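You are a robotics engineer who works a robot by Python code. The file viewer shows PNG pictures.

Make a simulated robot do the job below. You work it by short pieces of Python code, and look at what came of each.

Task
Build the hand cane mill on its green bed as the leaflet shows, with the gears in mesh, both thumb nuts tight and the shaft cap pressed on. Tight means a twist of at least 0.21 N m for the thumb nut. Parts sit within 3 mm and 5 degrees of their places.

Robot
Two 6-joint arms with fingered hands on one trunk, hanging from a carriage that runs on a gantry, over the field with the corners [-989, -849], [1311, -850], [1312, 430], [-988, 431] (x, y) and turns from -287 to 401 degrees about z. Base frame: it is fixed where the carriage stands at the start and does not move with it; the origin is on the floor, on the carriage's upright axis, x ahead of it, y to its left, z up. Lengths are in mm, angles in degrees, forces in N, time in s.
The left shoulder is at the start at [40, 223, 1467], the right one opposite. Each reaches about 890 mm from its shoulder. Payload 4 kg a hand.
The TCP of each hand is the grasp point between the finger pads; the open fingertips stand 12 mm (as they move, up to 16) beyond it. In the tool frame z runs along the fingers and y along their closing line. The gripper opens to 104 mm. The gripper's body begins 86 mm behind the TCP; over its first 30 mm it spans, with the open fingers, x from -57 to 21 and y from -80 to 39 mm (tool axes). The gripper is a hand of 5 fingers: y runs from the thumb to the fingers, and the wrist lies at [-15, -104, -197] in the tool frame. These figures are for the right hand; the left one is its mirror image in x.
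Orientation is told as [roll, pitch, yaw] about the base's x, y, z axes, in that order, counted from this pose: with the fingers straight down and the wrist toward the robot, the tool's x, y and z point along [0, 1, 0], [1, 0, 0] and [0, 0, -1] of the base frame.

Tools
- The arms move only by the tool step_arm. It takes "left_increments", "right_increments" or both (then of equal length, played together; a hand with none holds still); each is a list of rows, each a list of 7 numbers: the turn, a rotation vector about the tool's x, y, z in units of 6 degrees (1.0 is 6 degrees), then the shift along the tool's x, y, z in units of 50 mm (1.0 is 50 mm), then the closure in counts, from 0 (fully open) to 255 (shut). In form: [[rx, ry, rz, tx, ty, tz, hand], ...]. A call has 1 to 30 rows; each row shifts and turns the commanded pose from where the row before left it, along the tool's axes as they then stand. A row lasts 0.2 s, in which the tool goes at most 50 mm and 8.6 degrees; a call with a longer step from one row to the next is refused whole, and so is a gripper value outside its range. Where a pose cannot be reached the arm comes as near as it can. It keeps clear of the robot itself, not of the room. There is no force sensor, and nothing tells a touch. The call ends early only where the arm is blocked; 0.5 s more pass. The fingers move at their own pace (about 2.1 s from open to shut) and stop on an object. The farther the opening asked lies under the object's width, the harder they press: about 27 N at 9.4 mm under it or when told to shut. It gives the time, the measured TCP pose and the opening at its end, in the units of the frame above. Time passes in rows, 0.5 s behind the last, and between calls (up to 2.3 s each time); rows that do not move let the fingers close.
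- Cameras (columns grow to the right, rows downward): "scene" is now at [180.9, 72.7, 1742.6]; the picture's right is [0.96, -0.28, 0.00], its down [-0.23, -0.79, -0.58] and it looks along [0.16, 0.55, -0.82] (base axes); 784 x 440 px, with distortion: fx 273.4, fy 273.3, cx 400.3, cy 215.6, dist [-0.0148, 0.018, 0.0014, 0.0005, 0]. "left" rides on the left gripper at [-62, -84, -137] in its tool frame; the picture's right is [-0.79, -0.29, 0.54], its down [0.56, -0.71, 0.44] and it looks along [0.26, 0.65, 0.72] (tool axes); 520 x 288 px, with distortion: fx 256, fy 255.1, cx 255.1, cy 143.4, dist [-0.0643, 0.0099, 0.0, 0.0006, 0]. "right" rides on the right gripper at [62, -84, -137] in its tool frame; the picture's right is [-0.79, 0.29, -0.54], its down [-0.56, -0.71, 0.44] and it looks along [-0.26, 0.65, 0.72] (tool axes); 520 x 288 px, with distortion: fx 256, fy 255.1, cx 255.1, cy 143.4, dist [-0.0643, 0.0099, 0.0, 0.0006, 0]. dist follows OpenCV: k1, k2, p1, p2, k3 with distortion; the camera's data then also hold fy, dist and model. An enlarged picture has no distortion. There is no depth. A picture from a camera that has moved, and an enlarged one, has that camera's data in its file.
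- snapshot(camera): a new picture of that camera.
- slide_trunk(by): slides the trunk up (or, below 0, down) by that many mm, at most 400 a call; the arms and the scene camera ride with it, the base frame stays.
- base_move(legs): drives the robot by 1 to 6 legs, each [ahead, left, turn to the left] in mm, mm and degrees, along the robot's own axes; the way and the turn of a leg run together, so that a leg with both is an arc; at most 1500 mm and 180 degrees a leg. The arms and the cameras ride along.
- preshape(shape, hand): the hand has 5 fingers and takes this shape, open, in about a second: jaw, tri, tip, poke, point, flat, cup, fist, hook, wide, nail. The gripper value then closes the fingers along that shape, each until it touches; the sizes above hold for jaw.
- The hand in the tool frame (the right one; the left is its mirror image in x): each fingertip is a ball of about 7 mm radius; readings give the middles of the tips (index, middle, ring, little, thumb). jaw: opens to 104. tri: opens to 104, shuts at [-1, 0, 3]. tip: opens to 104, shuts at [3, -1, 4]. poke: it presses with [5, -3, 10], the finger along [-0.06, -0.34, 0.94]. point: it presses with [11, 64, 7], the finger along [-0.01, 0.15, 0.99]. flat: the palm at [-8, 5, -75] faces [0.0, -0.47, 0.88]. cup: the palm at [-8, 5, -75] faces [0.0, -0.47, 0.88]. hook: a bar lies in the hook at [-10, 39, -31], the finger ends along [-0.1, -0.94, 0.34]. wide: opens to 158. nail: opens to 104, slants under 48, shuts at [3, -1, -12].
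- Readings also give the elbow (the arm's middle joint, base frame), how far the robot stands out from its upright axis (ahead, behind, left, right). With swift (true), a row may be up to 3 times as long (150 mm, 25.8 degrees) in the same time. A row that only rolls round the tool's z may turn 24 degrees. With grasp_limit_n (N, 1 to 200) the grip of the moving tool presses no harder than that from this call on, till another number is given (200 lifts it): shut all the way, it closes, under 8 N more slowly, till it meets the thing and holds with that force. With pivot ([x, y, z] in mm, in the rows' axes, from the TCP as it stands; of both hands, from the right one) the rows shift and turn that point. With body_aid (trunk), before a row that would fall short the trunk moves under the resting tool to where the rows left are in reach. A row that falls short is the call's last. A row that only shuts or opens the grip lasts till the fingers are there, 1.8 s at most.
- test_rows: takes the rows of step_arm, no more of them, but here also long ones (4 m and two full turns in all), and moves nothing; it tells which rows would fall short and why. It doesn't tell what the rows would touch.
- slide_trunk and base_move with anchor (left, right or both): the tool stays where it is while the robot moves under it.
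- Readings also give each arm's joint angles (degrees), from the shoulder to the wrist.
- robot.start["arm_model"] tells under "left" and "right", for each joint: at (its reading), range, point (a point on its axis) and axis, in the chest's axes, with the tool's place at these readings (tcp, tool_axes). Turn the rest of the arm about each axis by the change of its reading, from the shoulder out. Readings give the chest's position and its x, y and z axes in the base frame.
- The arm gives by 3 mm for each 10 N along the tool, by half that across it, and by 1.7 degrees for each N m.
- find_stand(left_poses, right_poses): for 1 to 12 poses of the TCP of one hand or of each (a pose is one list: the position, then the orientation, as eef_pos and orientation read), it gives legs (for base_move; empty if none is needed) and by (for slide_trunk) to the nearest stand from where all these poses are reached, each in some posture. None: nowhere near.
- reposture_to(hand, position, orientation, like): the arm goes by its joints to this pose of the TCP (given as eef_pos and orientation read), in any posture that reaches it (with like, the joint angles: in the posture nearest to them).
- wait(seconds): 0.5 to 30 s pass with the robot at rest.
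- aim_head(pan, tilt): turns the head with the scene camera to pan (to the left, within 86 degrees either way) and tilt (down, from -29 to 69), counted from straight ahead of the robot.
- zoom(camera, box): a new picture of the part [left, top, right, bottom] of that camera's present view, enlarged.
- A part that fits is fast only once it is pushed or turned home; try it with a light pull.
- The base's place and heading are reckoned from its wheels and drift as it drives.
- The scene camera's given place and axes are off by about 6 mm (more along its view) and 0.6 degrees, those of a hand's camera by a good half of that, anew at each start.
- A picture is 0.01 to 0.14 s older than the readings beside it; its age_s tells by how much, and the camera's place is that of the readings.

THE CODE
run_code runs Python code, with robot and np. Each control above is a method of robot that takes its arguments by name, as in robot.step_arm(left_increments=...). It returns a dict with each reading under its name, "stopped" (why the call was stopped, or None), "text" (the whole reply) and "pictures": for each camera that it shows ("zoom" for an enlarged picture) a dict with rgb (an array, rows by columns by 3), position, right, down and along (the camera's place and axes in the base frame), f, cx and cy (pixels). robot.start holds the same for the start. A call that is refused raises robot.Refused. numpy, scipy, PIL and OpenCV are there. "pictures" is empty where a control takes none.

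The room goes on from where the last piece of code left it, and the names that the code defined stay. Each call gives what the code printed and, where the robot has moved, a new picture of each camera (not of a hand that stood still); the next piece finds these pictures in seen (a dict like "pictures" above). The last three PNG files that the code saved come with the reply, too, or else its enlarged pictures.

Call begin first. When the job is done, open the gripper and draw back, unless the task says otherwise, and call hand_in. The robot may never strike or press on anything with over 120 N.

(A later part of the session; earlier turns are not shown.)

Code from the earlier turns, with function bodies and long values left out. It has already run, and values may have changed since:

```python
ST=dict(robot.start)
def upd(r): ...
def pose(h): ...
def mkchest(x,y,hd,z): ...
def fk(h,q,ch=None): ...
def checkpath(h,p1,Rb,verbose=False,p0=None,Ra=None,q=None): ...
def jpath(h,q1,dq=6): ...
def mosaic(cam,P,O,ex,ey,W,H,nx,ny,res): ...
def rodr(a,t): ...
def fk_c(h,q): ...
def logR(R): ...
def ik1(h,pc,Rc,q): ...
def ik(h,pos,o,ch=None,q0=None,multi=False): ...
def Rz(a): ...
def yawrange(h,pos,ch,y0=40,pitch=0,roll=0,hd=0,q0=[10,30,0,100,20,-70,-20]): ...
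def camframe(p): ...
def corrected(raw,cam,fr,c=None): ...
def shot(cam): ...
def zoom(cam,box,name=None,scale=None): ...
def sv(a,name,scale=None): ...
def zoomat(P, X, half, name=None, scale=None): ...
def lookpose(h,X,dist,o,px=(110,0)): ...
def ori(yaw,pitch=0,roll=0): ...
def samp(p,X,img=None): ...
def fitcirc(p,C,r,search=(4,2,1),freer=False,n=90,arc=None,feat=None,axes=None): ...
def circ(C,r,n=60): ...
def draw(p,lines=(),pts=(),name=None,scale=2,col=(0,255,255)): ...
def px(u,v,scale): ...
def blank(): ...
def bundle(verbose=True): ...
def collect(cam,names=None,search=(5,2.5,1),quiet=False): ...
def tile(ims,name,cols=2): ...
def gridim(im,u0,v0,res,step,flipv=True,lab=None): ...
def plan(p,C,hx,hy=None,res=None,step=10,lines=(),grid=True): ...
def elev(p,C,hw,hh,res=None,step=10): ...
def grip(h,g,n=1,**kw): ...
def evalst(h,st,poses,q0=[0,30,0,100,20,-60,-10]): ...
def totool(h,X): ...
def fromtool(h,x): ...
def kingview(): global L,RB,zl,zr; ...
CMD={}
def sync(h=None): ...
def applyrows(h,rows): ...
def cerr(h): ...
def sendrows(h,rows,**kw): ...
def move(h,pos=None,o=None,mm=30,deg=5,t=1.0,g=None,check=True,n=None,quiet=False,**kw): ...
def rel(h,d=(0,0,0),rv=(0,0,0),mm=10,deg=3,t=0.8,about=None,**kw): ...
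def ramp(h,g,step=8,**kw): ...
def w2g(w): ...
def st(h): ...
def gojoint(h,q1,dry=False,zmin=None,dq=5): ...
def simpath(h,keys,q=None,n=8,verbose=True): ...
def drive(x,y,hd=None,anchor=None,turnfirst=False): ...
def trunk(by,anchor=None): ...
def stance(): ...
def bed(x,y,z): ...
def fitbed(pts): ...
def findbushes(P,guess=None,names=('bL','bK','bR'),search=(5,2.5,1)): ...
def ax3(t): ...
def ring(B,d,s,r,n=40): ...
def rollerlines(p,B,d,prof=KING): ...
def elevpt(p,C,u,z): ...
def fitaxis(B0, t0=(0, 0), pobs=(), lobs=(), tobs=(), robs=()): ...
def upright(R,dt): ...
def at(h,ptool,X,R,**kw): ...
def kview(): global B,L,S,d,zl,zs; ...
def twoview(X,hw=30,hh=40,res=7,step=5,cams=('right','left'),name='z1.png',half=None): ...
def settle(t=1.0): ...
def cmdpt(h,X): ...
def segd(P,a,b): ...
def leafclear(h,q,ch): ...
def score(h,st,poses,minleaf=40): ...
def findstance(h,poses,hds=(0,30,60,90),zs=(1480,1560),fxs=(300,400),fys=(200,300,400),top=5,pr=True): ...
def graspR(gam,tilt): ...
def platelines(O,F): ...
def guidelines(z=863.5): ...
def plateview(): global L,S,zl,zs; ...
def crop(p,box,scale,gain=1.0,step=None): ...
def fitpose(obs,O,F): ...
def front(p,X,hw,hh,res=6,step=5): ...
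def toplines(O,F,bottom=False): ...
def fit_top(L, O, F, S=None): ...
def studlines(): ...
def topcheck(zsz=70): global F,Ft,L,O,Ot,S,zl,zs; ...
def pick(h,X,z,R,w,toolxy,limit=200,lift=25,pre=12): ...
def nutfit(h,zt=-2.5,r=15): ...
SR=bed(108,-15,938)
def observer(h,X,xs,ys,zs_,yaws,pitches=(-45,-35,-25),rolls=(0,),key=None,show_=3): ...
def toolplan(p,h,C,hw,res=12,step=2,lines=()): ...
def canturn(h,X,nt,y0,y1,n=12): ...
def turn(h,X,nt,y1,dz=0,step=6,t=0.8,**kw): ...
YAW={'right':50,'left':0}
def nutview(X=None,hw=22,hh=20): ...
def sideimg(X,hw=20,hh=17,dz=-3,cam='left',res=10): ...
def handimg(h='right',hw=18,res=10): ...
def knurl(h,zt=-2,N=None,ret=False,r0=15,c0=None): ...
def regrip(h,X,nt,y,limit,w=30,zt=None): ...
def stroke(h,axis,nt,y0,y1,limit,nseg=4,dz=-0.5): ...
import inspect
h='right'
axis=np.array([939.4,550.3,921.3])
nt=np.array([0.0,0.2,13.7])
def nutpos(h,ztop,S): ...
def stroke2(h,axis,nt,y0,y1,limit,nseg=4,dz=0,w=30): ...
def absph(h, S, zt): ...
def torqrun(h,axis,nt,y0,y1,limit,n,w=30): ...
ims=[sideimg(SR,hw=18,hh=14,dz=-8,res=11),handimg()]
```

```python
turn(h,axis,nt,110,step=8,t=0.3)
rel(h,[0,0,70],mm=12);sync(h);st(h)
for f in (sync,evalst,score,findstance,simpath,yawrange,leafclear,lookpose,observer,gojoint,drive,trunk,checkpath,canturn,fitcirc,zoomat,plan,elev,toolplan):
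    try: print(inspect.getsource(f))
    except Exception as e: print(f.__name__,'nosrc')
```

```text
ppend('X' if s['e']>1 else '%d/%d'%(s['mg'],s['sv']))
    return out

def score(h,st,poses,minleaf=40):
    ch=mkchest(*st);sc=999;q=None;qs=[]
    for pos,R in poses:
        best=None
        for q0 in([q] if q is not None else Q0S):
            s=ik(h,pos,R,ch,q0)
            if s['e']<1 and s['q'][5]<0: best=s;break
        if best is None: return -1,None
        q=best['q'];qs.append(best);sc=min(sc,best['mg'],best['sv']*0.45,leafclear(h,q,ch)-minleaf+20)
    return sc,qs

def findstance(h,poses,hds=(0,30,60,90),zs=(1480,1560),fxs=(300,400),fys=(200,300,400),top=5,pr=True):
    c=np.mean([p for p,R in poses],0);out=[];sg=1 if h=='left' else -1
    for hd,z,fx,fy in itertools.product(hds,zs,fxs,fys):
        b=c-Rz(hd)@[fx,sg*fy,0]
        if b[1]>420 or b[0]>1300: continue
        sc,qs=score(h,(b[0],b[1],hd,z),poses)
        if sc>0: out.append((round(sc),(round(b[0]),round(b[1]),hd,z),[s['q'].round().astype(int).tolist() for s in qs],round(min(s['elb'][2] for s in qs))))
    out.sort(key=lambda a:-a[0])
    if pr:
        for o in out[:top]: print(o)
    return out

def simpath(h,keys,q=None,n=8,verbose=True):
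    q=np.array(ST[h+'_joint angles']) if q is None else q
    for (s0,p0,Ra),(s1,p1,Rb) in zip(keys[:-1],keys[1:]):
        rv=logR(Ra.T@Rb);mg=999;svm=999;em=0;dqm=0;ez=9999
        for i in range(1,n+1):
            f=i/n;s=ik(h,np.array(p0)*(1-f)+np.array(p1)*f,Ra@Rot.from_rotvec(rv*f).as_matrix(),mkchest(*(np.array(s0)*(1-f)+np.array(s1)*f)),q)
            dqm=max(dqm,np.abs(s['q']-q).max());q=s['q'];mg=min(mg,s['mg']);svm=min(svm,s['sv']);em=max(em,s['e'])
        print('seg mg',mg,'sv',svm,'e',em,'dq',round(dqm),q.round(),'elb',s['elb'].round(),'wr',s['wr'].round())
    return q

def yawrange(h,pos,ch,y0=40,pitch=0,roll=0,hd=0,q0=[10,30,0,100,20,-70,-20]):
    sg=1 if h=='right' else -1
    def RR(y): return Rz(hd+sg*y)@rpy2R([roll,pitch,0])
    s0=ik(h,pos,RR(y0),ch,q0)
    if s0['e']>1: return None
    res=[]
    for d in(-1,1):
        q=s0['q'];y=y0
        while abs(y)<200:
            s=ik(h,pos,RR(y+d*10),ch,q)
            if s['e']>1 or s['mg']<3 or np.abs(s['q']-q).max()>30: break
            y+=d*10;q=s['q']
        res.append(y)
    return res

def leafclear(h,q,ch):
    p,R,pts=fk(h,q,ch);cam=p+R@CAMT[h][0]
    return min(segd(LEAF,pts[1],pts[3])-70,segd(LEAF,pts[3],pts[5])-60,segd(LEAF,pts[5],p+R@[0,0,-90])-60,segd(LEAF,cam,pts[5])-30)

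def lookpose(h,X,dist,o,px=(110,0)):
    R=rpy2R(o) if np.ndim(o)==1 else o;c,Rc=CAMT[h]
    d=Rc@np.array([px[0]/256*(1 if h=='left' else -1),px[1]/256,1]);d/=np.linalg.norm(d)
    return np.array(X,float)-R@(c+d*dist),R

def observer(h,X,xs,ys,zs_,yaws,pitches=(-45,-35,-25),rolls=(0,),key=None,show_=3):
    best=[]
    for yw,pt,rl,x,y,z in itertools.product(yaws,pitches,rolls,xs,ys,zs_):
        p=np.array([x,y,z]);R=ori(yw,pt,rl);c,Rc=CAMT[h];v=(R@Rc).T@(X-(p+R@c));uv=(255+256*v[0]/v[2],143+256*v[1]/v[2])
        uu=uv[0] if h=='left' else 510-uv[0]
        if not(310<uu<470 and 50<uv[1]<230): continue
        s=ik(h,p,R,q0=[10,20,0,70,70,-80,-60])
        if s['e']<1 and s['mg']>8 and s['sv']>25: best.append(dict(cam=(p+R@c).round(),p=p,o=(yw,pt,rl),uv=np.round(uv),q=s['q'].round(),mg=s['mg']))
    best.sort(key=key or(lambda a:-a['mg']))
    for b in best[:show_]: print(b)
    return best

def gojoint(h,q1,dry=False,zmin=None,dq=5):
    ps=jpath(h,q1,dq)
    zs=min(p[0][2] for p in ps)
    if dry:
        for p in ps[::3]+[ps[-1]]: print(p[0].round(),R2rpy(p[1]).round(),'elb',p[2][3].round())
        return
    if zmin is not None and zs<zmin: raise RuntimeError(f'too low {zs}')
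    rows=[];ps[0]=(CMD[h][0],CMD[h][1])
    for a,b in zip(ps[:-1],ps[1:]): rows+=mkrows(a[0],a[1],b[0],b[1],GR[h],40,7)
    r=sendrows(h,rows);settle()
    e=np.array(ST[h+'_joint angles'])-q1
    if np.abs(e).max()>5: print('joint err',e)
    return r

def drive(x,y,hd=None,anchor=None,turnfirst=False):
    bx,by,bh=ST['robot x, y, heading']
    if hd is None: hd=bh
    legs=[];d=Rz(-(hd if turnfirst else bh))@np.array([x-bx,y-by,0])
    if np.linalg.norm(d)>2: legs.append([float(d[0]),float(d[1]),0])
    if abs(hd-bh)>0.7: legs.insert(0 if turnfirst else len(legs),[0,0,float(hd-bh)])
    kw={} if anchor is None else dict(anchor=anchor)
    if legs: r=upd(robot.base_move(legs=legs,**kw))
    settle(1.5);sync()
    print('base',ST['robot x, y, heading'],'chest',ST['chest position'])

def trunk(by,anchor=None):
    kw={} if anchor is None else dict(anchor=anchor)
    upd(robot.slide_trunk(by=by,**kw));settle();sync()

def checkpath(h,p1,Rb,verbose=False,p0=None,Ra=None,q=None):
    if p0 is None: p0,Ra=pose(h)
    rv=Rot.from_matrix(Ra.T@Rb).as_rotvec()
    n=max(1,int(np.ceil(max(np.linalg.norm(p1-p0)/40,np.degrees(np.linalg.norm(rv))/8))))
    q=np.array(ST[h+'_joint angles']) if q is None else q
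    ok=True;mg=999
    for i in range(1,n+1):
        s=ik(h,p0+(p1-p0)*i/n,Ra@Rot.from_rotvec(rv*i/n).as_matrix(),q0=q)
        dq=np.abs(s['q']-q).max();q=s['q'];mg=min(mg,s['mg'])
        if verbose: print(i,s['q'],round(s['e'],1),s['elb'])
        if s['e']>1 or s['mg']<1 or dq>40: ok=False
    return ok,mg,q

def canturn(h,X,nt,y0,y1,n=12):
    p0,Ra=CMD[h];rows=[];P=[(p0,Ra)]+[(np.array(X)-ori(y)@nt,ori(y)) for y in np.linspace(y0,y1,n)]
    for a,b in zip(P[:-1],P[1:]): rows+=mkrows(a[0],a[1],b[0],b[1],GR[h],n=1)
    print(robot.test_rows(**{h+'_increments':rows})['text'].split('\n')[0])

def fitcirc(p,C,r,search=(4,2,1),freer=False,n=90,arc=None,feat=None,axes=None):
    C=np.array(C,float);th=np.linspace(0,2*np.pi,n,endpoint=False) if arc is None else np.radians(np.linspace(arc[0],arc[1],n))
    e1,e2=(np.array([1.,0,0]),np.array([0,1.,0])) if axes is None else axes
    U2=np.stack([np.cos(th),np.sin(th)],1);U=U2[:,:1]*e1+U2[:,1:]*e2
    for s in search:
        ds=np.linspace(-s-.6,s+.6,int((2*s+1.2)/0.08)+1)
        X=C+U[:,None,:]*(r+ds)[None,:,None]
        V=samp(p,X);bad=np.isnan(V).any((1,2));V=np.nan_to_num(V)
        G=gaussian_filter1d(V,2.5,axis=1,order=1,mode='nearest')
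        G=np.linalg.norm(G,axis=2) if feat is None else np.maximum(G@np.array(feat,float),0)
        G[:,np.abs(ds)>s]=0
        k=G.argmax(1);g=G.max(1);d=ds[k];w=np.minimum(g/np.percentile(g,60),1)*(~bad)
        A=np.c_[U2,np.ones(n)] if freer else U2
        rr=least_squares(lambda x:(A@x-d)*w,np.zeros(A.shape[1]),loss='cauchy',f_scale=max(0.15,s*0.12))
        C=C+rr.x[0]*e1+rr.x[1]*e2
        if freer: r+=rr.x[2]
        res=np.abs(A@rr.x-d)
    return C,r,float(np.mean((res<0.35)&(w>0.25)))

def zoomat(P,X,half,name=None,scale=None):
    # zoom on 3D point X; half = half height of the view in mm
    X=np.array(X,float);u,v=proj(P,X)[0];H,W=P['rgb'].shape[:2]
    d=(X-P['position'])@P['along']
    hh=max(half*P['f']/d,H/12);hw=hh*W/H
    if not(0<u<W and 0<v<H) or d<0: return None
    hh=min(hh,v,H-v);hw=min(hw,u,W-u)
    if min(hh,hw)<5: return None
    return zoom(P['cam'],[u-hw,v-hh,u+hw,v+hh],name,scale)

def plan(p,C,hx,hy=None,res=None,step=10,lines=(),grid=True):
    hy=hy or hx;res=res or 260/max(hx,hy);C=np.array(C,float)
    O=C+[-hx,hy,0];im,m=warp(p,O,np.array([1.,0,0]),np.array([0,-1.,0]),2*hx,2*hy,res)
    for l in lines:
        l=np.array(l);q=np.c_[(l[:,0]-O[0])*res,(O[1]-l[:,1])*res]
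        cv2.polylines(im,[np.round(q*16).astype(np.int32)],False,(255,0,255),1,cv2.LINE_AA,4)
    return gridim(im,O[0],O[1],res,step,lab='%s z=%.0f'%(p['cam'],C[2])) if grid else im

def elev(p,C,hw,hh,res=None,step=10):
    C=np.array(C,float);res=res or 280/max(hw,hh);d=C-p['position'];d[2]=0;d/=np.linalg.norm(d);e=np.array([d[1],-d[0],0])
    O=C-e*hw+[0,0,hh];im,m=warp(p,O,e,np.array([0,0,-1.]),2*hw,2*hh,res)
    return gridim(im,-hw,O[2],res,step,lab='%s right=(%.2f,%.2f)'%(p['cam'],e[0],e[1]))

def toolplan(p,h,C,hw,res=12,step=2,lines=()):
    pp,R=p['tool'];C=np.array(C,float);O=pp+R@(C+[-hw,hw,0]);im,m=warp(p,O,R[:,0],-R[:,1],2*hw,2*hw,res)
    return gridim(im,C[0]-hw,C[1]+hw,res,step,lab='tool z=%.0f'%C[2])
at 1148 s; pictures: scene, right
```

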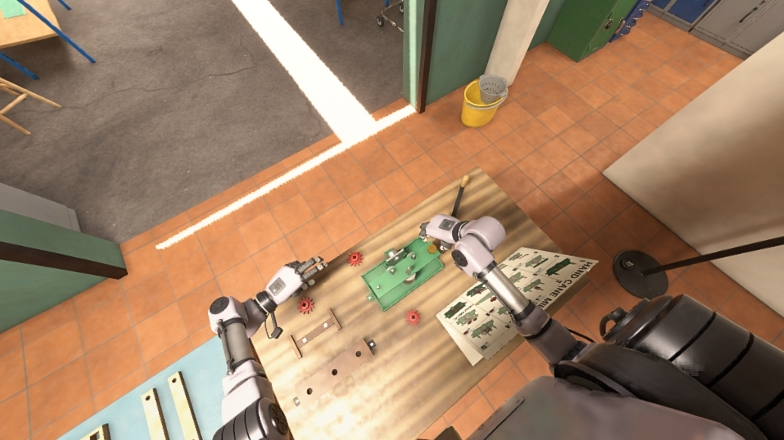

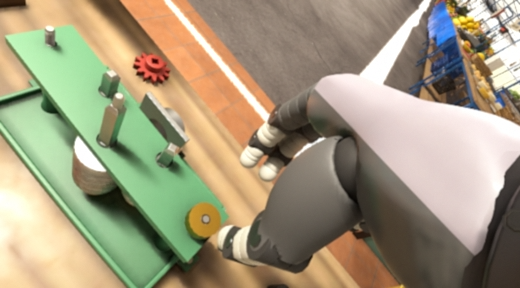

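```python
N1=np.array([1068.6,556.9,815])
print(stance(), pose('left')[0], ST['left_joint angles'])
for stc in [(663,187,90,1540),(663,187,90,1500),(720,187,90,1520),(760,187,90,1520),(800,170,90,1500),(800,187,90,1520)]:
    for yw in (100,110,120):
        sc,qs=score('right',stc,[(N1+[0,0,190],ori(yw)),(N1,ori(yw))]);print(stc,yw,round(sc),None if qs is None else qs[-1]['q'].round())
P=shot('scene');z=zoomat(P,np.array([1120,560,810]),170);sv(plan(z,[1130,560,815],170,150,res=3,step=20),'z1.png')
```

```text
(661.8, 186.5, 89.9, 1539.0) [596.  683.2 980.1] [26.6, 5.1, 0.0, 41.9, 89.2, -81.3, -111.4]
(663, 187, 90, 1540) 100 19 [ -5.  19.   0.  64.  47. -27. -39.]
(663, 187, 90, 1540) 110 20 [ -3.  21.   0.  62.  59. -33. -56.]
(663, 187, 90, 1540) 120 21 [  0.  23.   0.  58.  67. -40. -71.]
(663, 187, 90, 1500) 100 10 [-10.  20.   0.  76.  39. -32. -27.]
(663, 187, 90, 1500) 110 19 [ -9.  23.   0.  75.  52. -36. -44.]
(663, 187, 90, 1500) 120 26 [ -6.  25.   0.  72.  61. -42. -58.]
(720, 187, 90, 1520) 100 15 [-10.  13.   0.  75.  30. -30. -25.]
(720, 187, 90, 1520) 110 21 [ -8.  15.   0.  74.  42. -35. -42.]
(720, 187, 90, 1520) 120 27 [ -6.  17.   0.  72.  52. -40. -56.]
(760, 187, 90, 1520) 100 10 [-10.   7.   0.  76.  22. -30. -22.]
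(760, 187, 90, 1520) 110 14 [ -9.  10.   0.  77.  35. -35. -38.]
(760, 187, 90, 1520) 120 22 [ -7.  13.   0.  76.  44. -40. -52.]
(800, 170, 90, 1500) 100 -10 [-10.   2.   0.  80.  14. -34. -18.]
(800, 170, 90, 1500) 110 -7 [ -9.   5.   0.  81.  25. -39. -33.]
(800, 170, 90, 1500) 120 0 [ -7.   7.   0.  80.  35. -44. -46.]
(800, 187, 90, 1520) 100 7 [-11.   2.   0.  77.  15. -30. -19.]
(800, 187, 90, 1520) 110 10 [-10.   5.   0.  78.  27. -35. -36.]
(800, 187, 90, 1520) 120 18 [ -8.   7.   0.  77.  37. -40. -49.]
at 1148 s; pictures: z1.png
```

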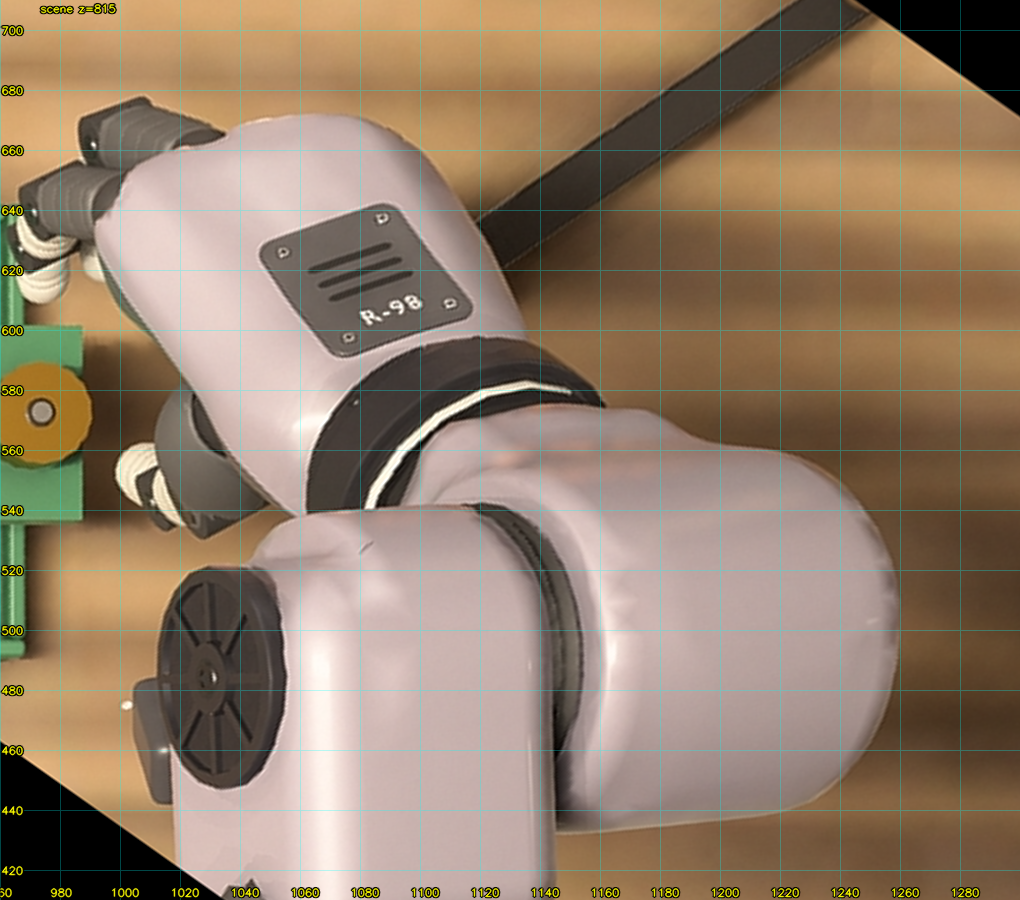

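```python
h='right'
move(h,[1068.6,556.9,1005],ori(110),mm=25,t=0.2)
move(h,[1068.6,556.9,850],ori(110),mm=20,t=1.0)
P=shot(h);X=np.array([1068.6,556.9,818.5]);zq=zoomat(P,X,25)
C,r,q=fitcirc(zq,X,4.3,search=(5,2,1));print(C,q)
C2,r2,q2=fitcirc(zq,C,15,search=(2,1),freer=True);print(C2,r2,q2,totool(h,C),cerr(h))
sv(plan(zq,C,25,res=10,step=5),'z1.png')
```

```text
[1069.1  557.4  818.5] 0.9777777777777777
[1069.1  557.4  818.5] 14.761449267806357 0.8666666666666667 [-2.4  1.7 31.5] (array([-1.1, -1.7,  0. ]), array([-0.3, -0. ,  0.2]))
at 1153 s; pictures: scene, right, z1.png
```

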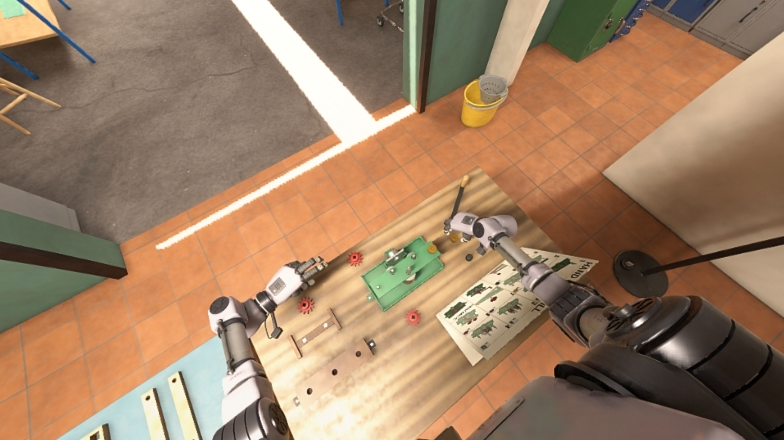

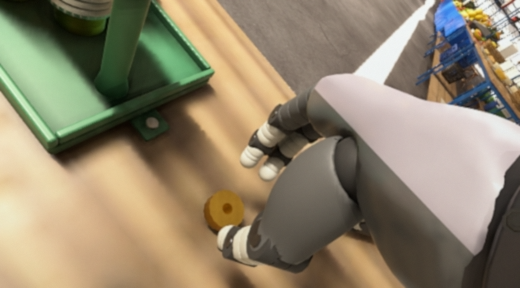

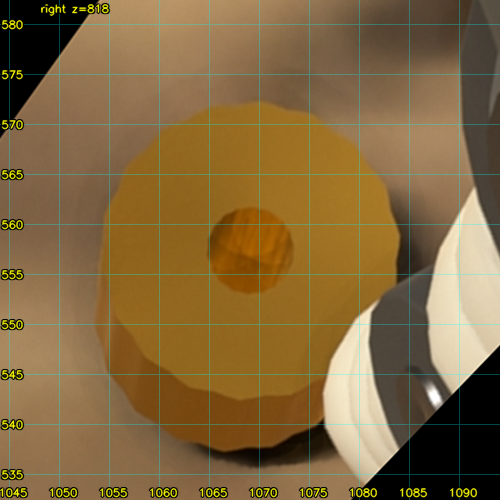

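```python
pick('right',[1070.0,557.6,0],815,ori(110),30,(-0.3,0),limit=12)
P=shot(h);X=fromtool(h,[0,2,-2]);zq=zoomat(P,X,25)
C,r,q=fitcirc(zq,X,4.3,search=(5,2,1));print(totool(h,C),q)
C2,r2,q2=fitcirc(zq,C,15,search=(2,1),freer=True);print(totool(h,C2),r2,q2)
sv(handimg(),'z1.png')
```

```text
right [1069.9, 558.2, 815.0] [0.1, 0.2, 110.2] w 43.7 err [0.2 0.7 0. ] [-0.2  0.   0.2] tips [[8.4, 28.7, 4.5], [-10.7, 29.3, 4.6], [0.3, -30.1, 2.9]]
right [1068.4, 558.5, 814.6] [0.1, 0.2, 110.2] w 23.1 err [-1.3  1.  -0.4] [-0.2  0.   0.2] tips [[7.0, 20.1, 3.9], [-10.0, 17.0, 2.9], [0.2, -19.6, 3.3]]
right [1069.1, 558.8, 839.3] [0.1, 0.2, 110.2] w 23.2 err [-0.6  1.3 -0.7] [-0.2  0.   0.2] tips [[7.0, 20.1, 3.9], [-10.0, 17.0, 2.9], [0.2, -18.7, 1.1]]
[ 0.7  2.1 -2. ] 1.0
[ 0.8  2.  -2. ] 14.920975159615333 0.5777777777777777
at 1164 s; pictures: scene, right, z1.png
```

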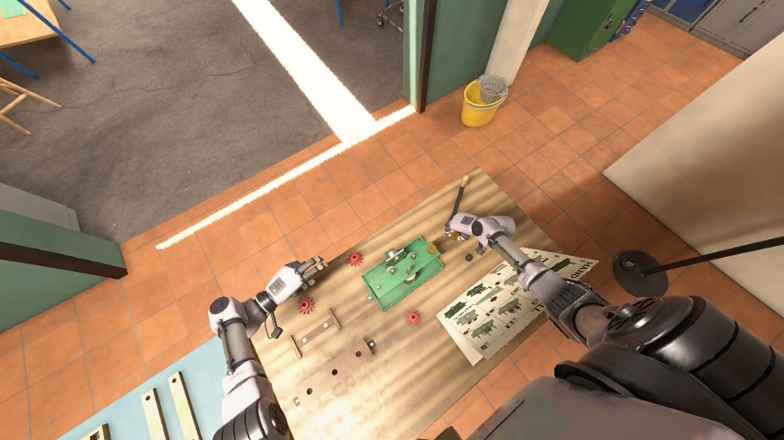

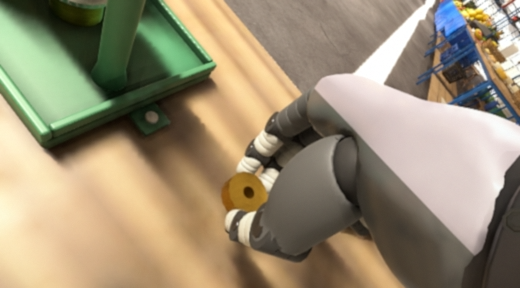

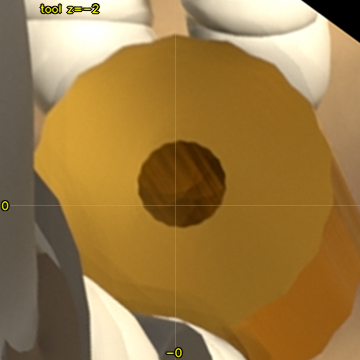

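```python
move(h,[1068.6,556.9,1040],ori(110),mm=20,t=0.3)
move(h,[960,550,1040],ori(110),mm=20,t=0.3)
sync('left');rel('left',[0,0,35],mm=10)
upd(robot.aim_head(pan=40,tilt=55));settle(.8)
print(ST['left_elbow'] if 'left_elbow' in ST else [k for k in ST], fk('left',np.array(ST['left_joint angles']),mkchest(*stance()))[2].round() if isinstance(fk('left',np.array(ST['left_joint angles']),mkchest(*stance()))[2],np.ndarray) else [p.round() for p in fk('left',np.array(ST['left_joint angles']),mkchest(*stance()))[2]])
blank()
```

```text
[407.5, 376.0, 1229.3] [[ 509.  227. 1539.]
 [ 439.  227. 1539.]
 [ 429.  263. 1443.]
 [ 407.  374. 1228.]
 [ 400.  466. 1181.]
 [ 383.  661. 1083.]
 [ 436.  671. 1075.]]
at 1174 s; pictures: scene, right, left, blank.png
```

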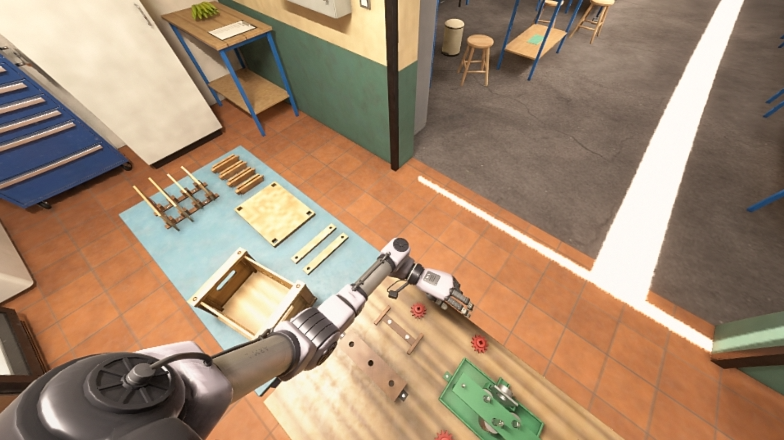

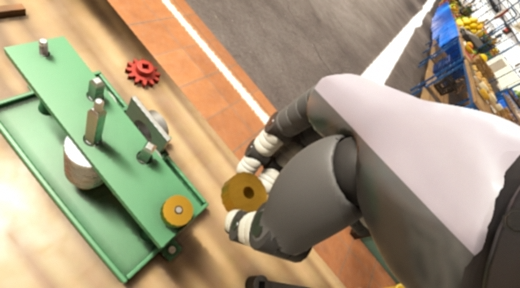

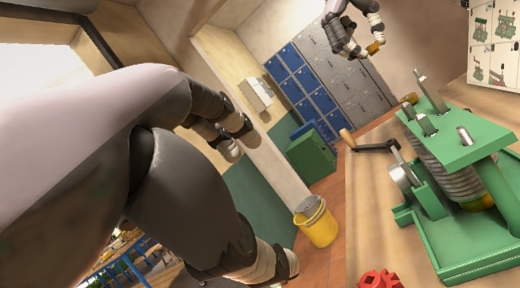

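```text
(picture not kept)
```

```python
upd(robot.aim_head(pan=-35,tilt=66))
drive(446,187)
st('right');st('left')
SL=np.array([723.3,549.8,938.])
rel('left',[25,0,-30],mm=10)
nt=np.array([0.0,0.0,14.0])
YAW['right']=150
at('right',nt,[723.3,549.8,1026],ori(150),mm=15,deg=5,t=.3)
at('right',nt,[723.3,549.8,962],ori(150),mm=10,t=1.0)
twoview(np.array([723.3,549.8,955]),hw=30,hh=35,res=8)
```

```text
base [445.1, 187.9, 90.0] chest [447.5, 187.4, 1540.5]
right [743.7, 548.9, 1039.7] [0.2, 0.0, 110.3] w 23.2 err [0. 0. 0.] [0. 0. 0.] tips [[7.0, 20.1, 3.9], [-10.0, 17.0, 2.9], [0.0, -18.1, 3.7]]
left [378.4, 685.2, 1015.0] [1.4, -44.6, 9.0] w 75.2 err [0. 0. 0.] [0. 0. 0.] tips [[-10.1, 43.7, 4.1], [9.4, 43.2, 4.5], [-0.4, -45.1, 2.9]]
at 1187 s; pictures: scene, right, left, z1.png
```

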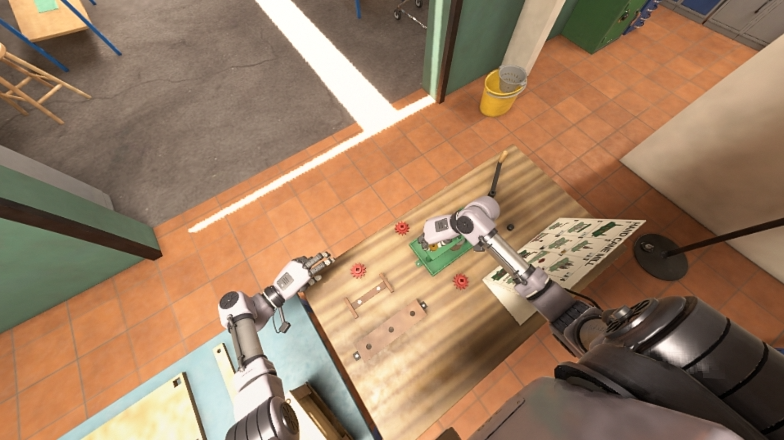

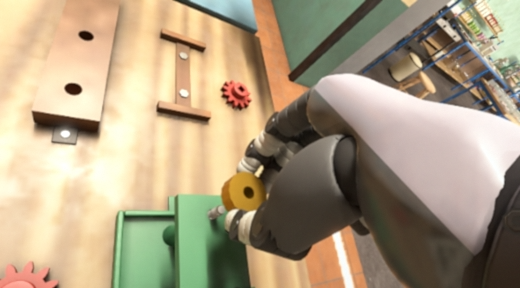

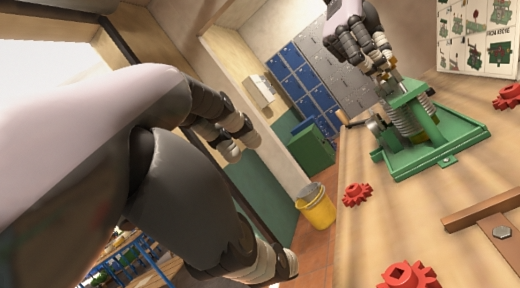

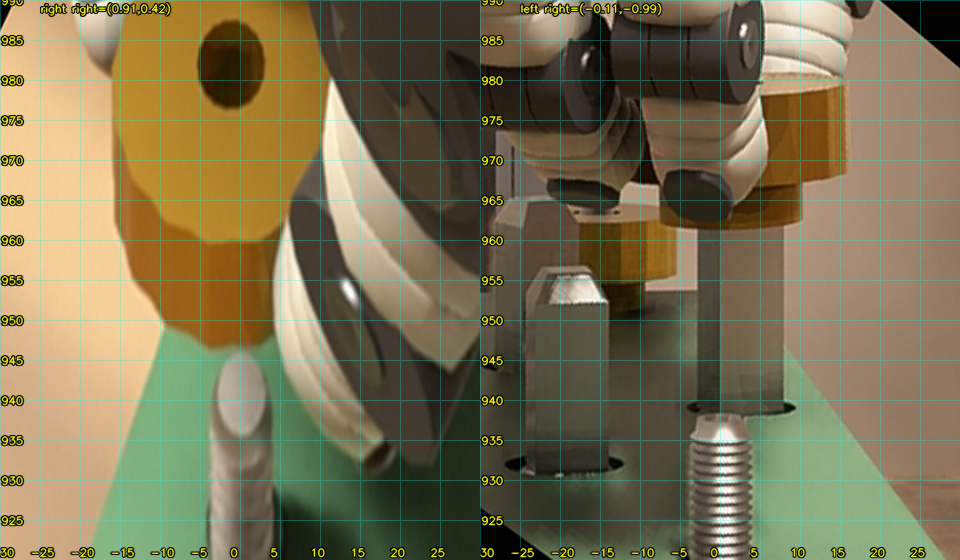

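```python
axis=np.array([723.3+0.9,549.8+1.15,943.])
at('right',nt,axis,ori(150),mm=5,t=1.0)
twoview(np.array([723.3,549.8,945]),hw=22,hh=25,res=11,step=2)
```

```text
at 1189 s; pictures: scene, right, z1.png
```

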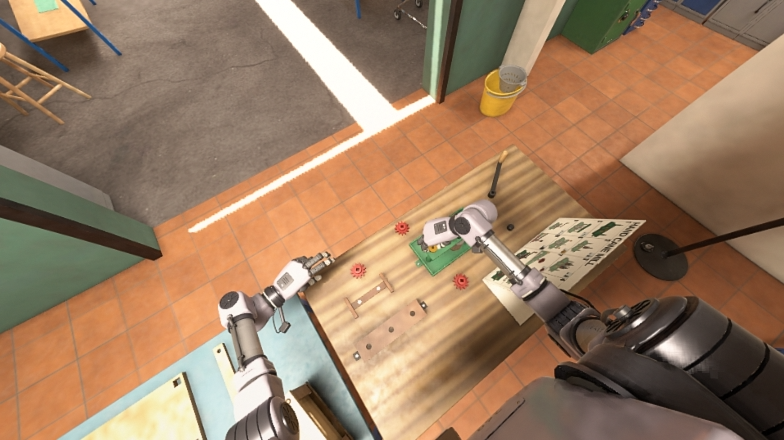

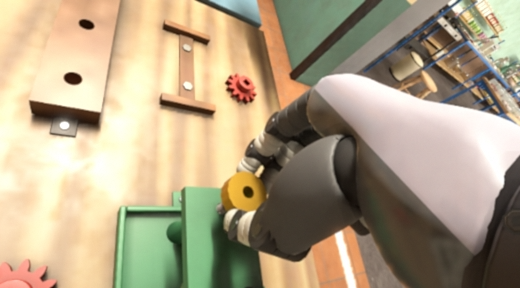

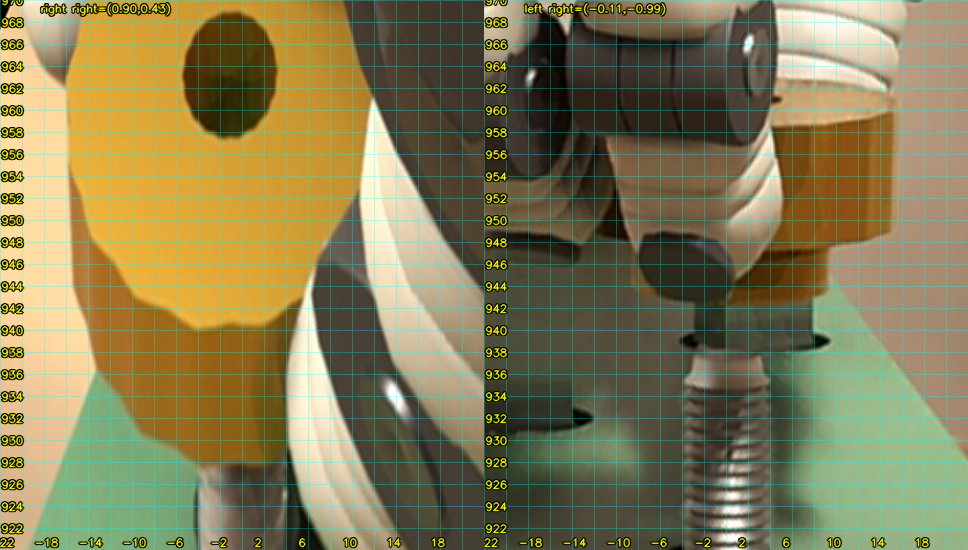

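```python
axis+=[0.8,0.2,-2]
at('right',nt,axis,ori(150),mm=3,t=.8)
ims=[sideimg(SL,hw=18,hh=20,dz=3,res=10)]
for z in (934,928):
    axis[2]=z;at('right',nt,axis,ori(150),mm=2,t=.8);st('right')
    ims.append(sideimg(SL,hw=18,hh=20,dz=3,res=10))
tile(ims,'z1.png',3);sv(handimg(),'z2.png')
```

```text
right [727.0, 551.2, 947.8] [-0.1, 0.3, 150.0] w 23.1 err [ 2.   0.1 -0.2] [-0.1 -0.3  0. ] tips [[7.0, 20.1, 3.9], [-10.4, 18.5, 2.6], [-1.5, -18.2, 1.5]]
err right [2.1 0.2 1.5] [-0.2 -0.5 -0.1]
right [727.1, 551.4, 943.5] [-0.1, 0.5, 149.9] w 22.9 err [2.1 0.2 1.5] [-0.2 -0.5 -0.1] tips [[7.0, 20.1, 3.9], [-10.6, 16.7, 3.0], [-0.4, -17.6, 3.3]]
at 1194 s; pictures: scene, right, z1.png, z2.png
```

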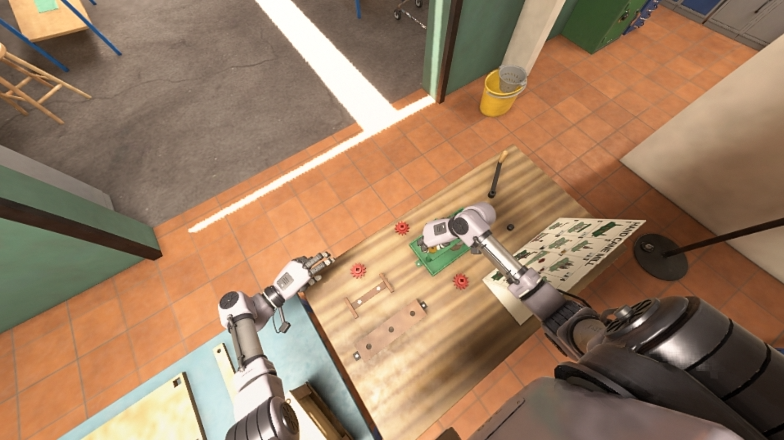

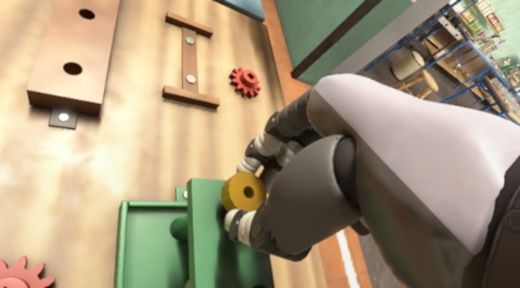

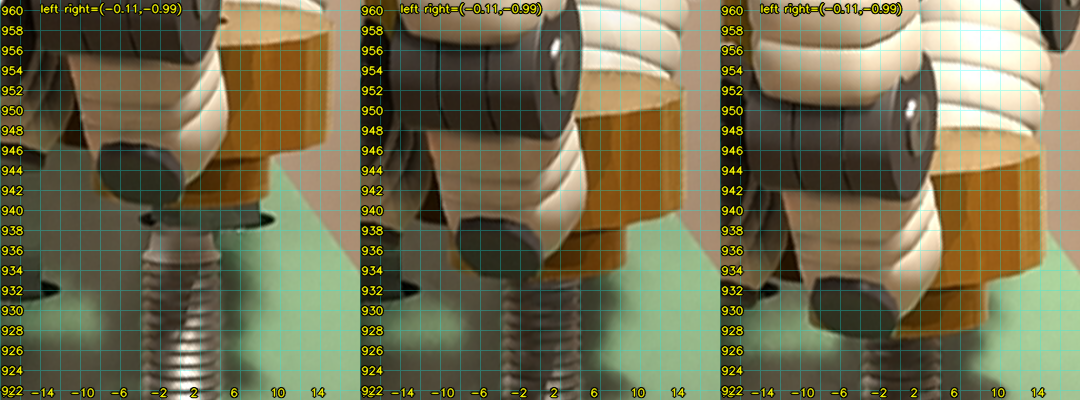

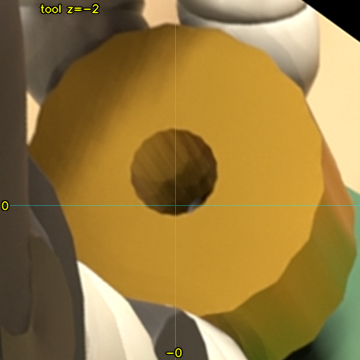

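```python
axis[2]=924;at('right',nt,axis,ori(150),mm=2,t=.8);st('right')
ims=[sideimg(SL,hw=18,hh=14,dz=-6,res=11)]
canturn('right',axis,nt,150,66,n=14)
turn('right',axis,nt,110,dz=-0.5,step=5,t=.8);st('right')
ims.append(sideimg(SL,hw=18,hh=14,dz=-6,res=11))
turn('right',None,nt,70,dz=-0.5,step=5,t=.8);st('right')
ims.append(sideimg(SL,hw=18,hh=14,dz=-6,res=11))
tile(ims,'z1.png',3);sv(handimg(),'z2.png')
```

```text
right [725.9, 550.1, 939.6] [-0.1, 0.5, 149.9] w 22.9 err [ 0.9 -1.   1.6] [-0.2 -0.5 -0.1] tips [[7.0, 20.1, 3.9], [-10.6, 16.7, 3.0], [-0.4, -17.6, 3.3]]
every row is in reach
right [726.5, 550.9, 937.6] [-0.3, -0.1, 110.1] w 22.1 err [ 1.5 -0.2  0.1] [ 0.2 -0.2  0.1] tips [[7.2, 18.9, 4.9], [-10.6, 16.7, 3.0], [0.7, -18.9, 2.4]]
right [725.0, 549.1, 936.7] [-0.3, 0.1, 70.0] w 22.0 err [ 0.  -2.  -0.3] [-0.2 -0.2  0. ] tips [[6.9, 17.8, 3.6], [-9.8, 15.9, 3.4], [-0.2, -18.6, 2.7]]
at 1201 s; pictures: scene, right, z1.png, z2.png
```

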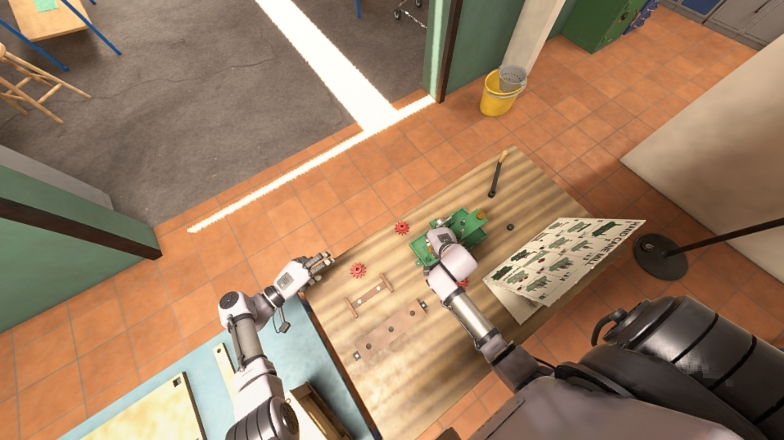

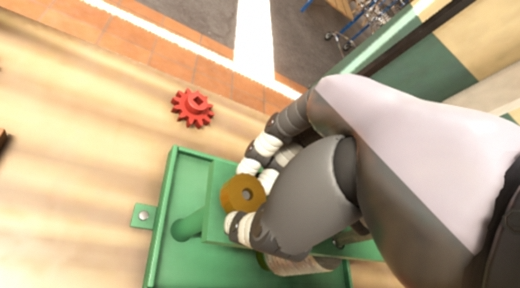

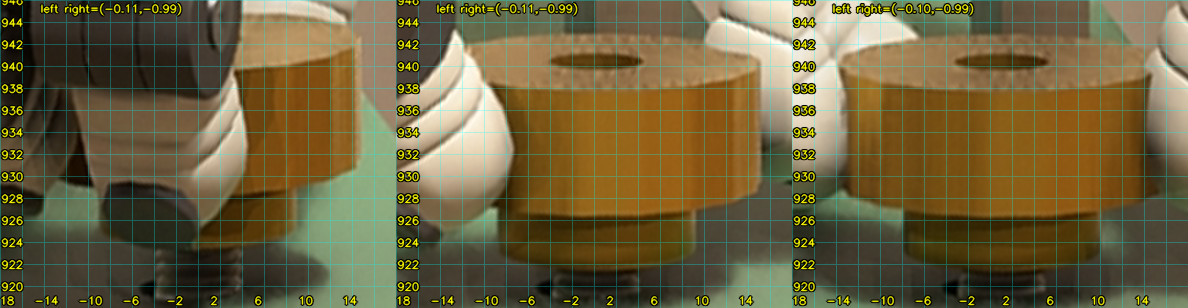

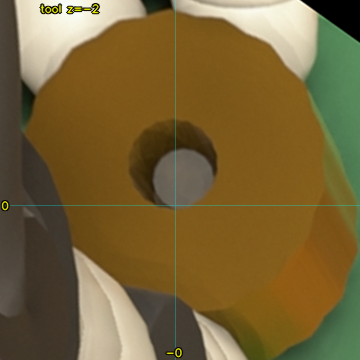

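```python
h='right'
ramp(h,w2g(44),12);settle(.6)
axis=CMD[h][0]+CMD[h][1]@nt;print(axis)
Ts=[];es=[]
for y in (70,130,190):
    turn(h,axis,nt,y,step=8,t=0.9)
    t=nutpos(h,940.5,SL+[1,0,0]);Ts.append((y,t));es.append(cerr(h)[0]);print(y,t,np.round(cerr(h)[0],1))
A=[];b=[]
for y,t in Ts:
    R=ori(y)[:2,:2];A.append(np.c_[R.T,np.eye(2)]);b.append(t[:2])
s=np.linalg.lstsq(np.vstack(A),np.concatenate(b),rcond=None)[0];print('delta,bias',s,'mean err',np.mean(es,0))
sv(sideimg(SL,hw=18,hh=14,dz=-6,res=11),'z1.png')
```

```text
[725.  551.1 923. ]
70 [ 4.6 -4.9 -3.4] [1.8 0.6 0.1]
130 [ 2.2  0.6 -3.4] [ 1.2 -1.   0.1]
190 [-1.8  2.9 -3.7] [ 1.4 -0.6 -0.2]
delta,bias [-5.6  0.1 -1.1 -2.9] mean err [ 1.5 -0.3  0. ]
at 1211 s; pictures: scene, right, z1.png
```

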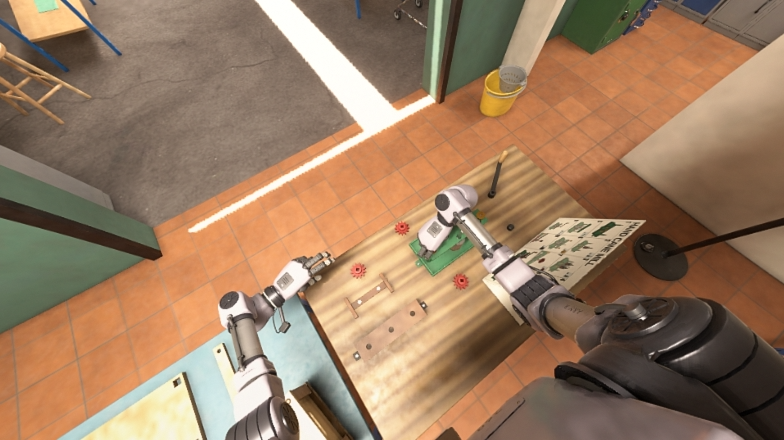

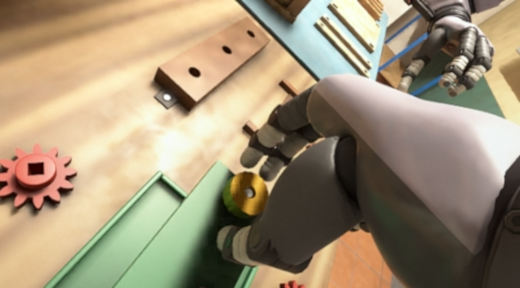

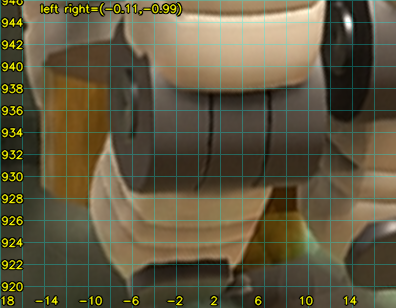

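```python
Ts=[];ims=[]
for y in (190,130,70):
    turn(h,axis,nt,y,step=8,t=0.9)
    P=shot(h);X=np.array([724,550,940.5]);zq=zoomat(P,X,24)
    ims.append(toolplan(zq,h,np.r_[0,0,totool(h,X)[2]],22,res=9,step=5))
    R=pose(h)[1];C,r,q=fitcirc(zq,X,14.9,search=(3,1.5,.8),axes=(R[:,0],R[:,1]),arc=(-30,200));t=totool(h,C);Ts.append((y,t));print(y,np.round(t,1),q,np.round(C,1))
A=[];b=[]
for y,t in Ts:
    R=ori(y)[:2,:2];A.append(np.c_[R.T,np.eye(2)]);b.append(t[:2])
s=np.linalg.lstsq(np.vstack(A),np.concatenate(b),rcond=None)[0];print('delta,bias',s)
tile(ims,'z1.png',3)
```

```text
190 [-1.7  2.9 -3.7] 0.7888888888888889 [723.2 551.8 940.5]
130 [ 2.1  2.9 -3.4] 0.8444444444444444 [723.2 551.8 940.5]
70 [ 2.3  0.2 -2.7] 0.8555555555555555 [723.4 551.5 940.5]
delta,bias [-2.9  0.7 -0.3  0.4]
at 1218 s; pictures: scene, right, z1.png
```

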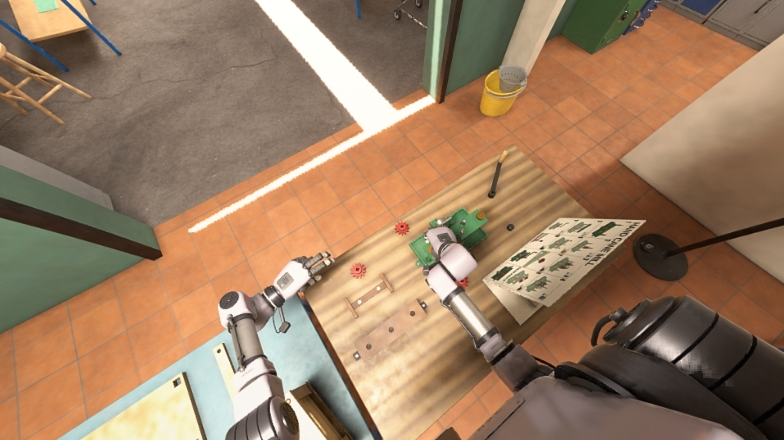

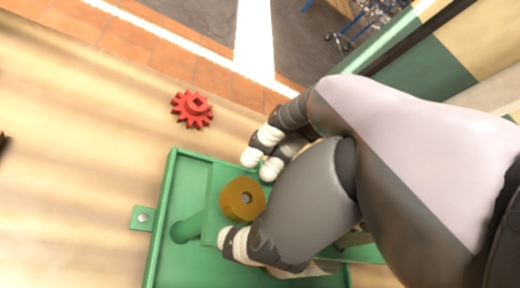

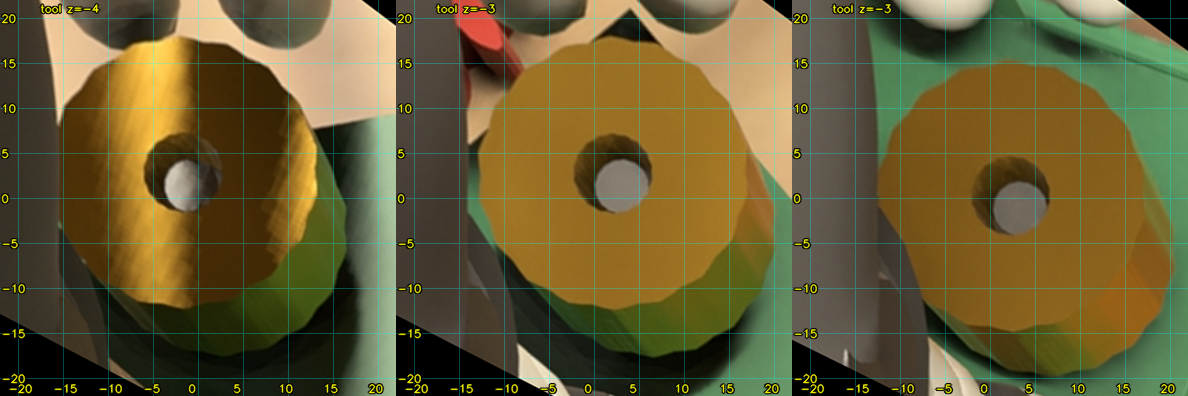

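```python
CMD[h]=(CMD[h][0]+np.array([1.2,-0.3,0]),CMD[h][1])
axis=np.array([723.4,551.4,924.0])
def stroke3(h,axis,nt,y0,y1,limit,dz=0,w=30):
    ramp(h,w2g(w+14),16);settle(.3)
    turn(h,axis,nt,y0,step=8,t=0.7)
    e,a=cerr(h)
    if np.linalg.norm(e)>2.5:
        print('resync',np.round(e,1));CMD[h]=(CMD[h][0]+e*0.8,CMD[h][1]);turn(h,axis,nt,y0,step=8,t=0.6)
    ramp(h,w2g(w+3),10);ramp(h,w2g(w-6),5,grasp_limit_n=limit);grip(h,255,3,grasp_limit_n=limit);settle(.4)
    out=[]
    for i,y in enumerate(np.linspace(y0,y1,5)):
        if i: turn(h,None,nt,float(y),dz=dz/4,step=5,t=.5)
        k=knurl(h,N=18);e,a=cerr(h);out.append('%.0f/%.1f/%.0f'%(k[0],a[2],np.linalg.norm(e)))
        if np.linalg.norm(e)>5: break
    print(' | '.join(out),'w %.1f'%ST[h+'_width']);axis[2]+=dz
ims=[]
for i in range(5):
    stroke3(h,axis,nt,190,66,10,dz=-0.42)
    ims.append(sideimg(SL,hw=18,hh=14,dz=-8,res=11))
tile(ims,'z1.png',3)
```

```text
-9/-0.1/1 | 7/0.3/1 | 3/-0.1/2 | 6/-0.2/3 | 3/0.0/3 w 23.1
6/-0.0/2 | 3/-0.0/2 | 3/-0.3/2 | 2/-0.1/2 | 1/-0.2/2 w 26.1
4/-0.0/2 | 4/0.1/2 | 4/-0.1/2 | -9/-0.2/2 | 8/-0.2/3 w 24.3
resync [0.4 0.9 3.2]
9/-0.1/1 | 8/-0.3/1 | 2/-0.2/1 | 8/-0.1/1 | 6/-0.3/3 w 25.0
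-9/-0.2/2 | 8/-0.4/2 | 4/-0.1/1 | 6/-0.3/1 | 4/-0.4/1 w 24.1
at 1323 s; pictures: scene, right, z1.png
```

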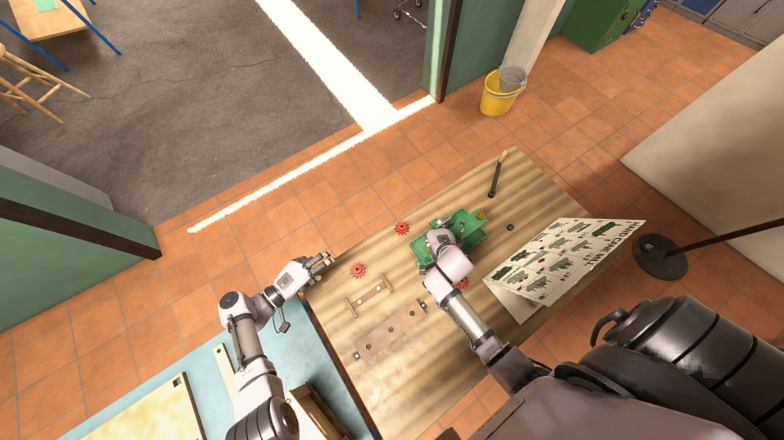

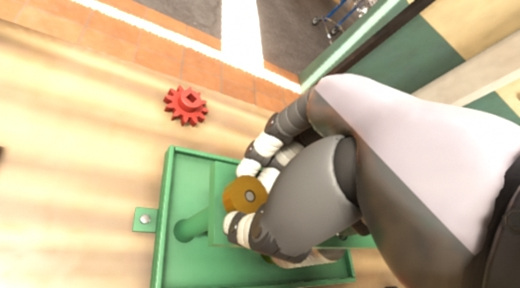

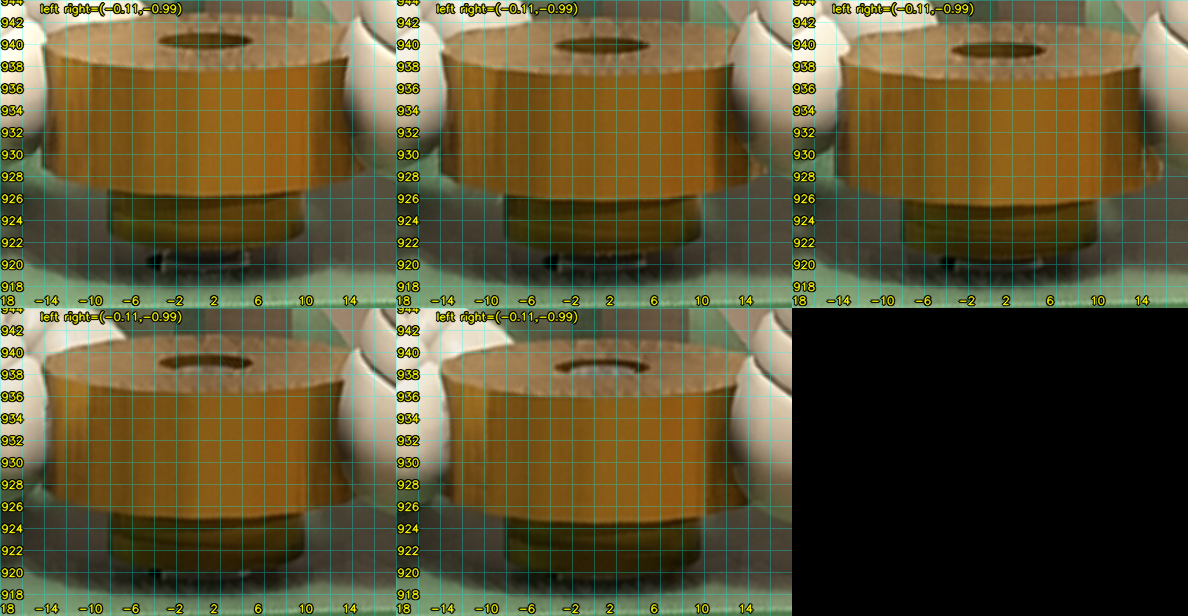

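```python
ims=[]
for i in range(4):
    stroke3(h,axis,nt,190,66,12,dz=-0.3)
    ims.append(sideimg(SL,hw=18,hh=14,dz=-8,res=11))
tile(ims,'z1.png',2);print(axis,pose(h)[0])
```

```text
7/-0.2/1 | 7/-0.1/2 | 9/-0.3/1 | -8/-0.0/2 | 10/-0.2/2 w 22.2
-6/-0.5/1 | -9/-0.1/1 | -2/-0.5/1 | 5/-0.4/1 | -2/-0.4/2 w 21.5
-6/-0.3/1 | -6/-0.2/2 | -5/0.0/2 | -5/-0.2/3 | -4/0.0/3 w 25.0
-0/-0.3/2 | -2/-0.5/2 | -2/-0.4/2 | -8/-0.4/2 | -1/-0.1/3 w 24.2
[723.4 551.4 920.7] [725.5 549.3 936.4]
at 1408 s; pictures: scene, z1.png
```

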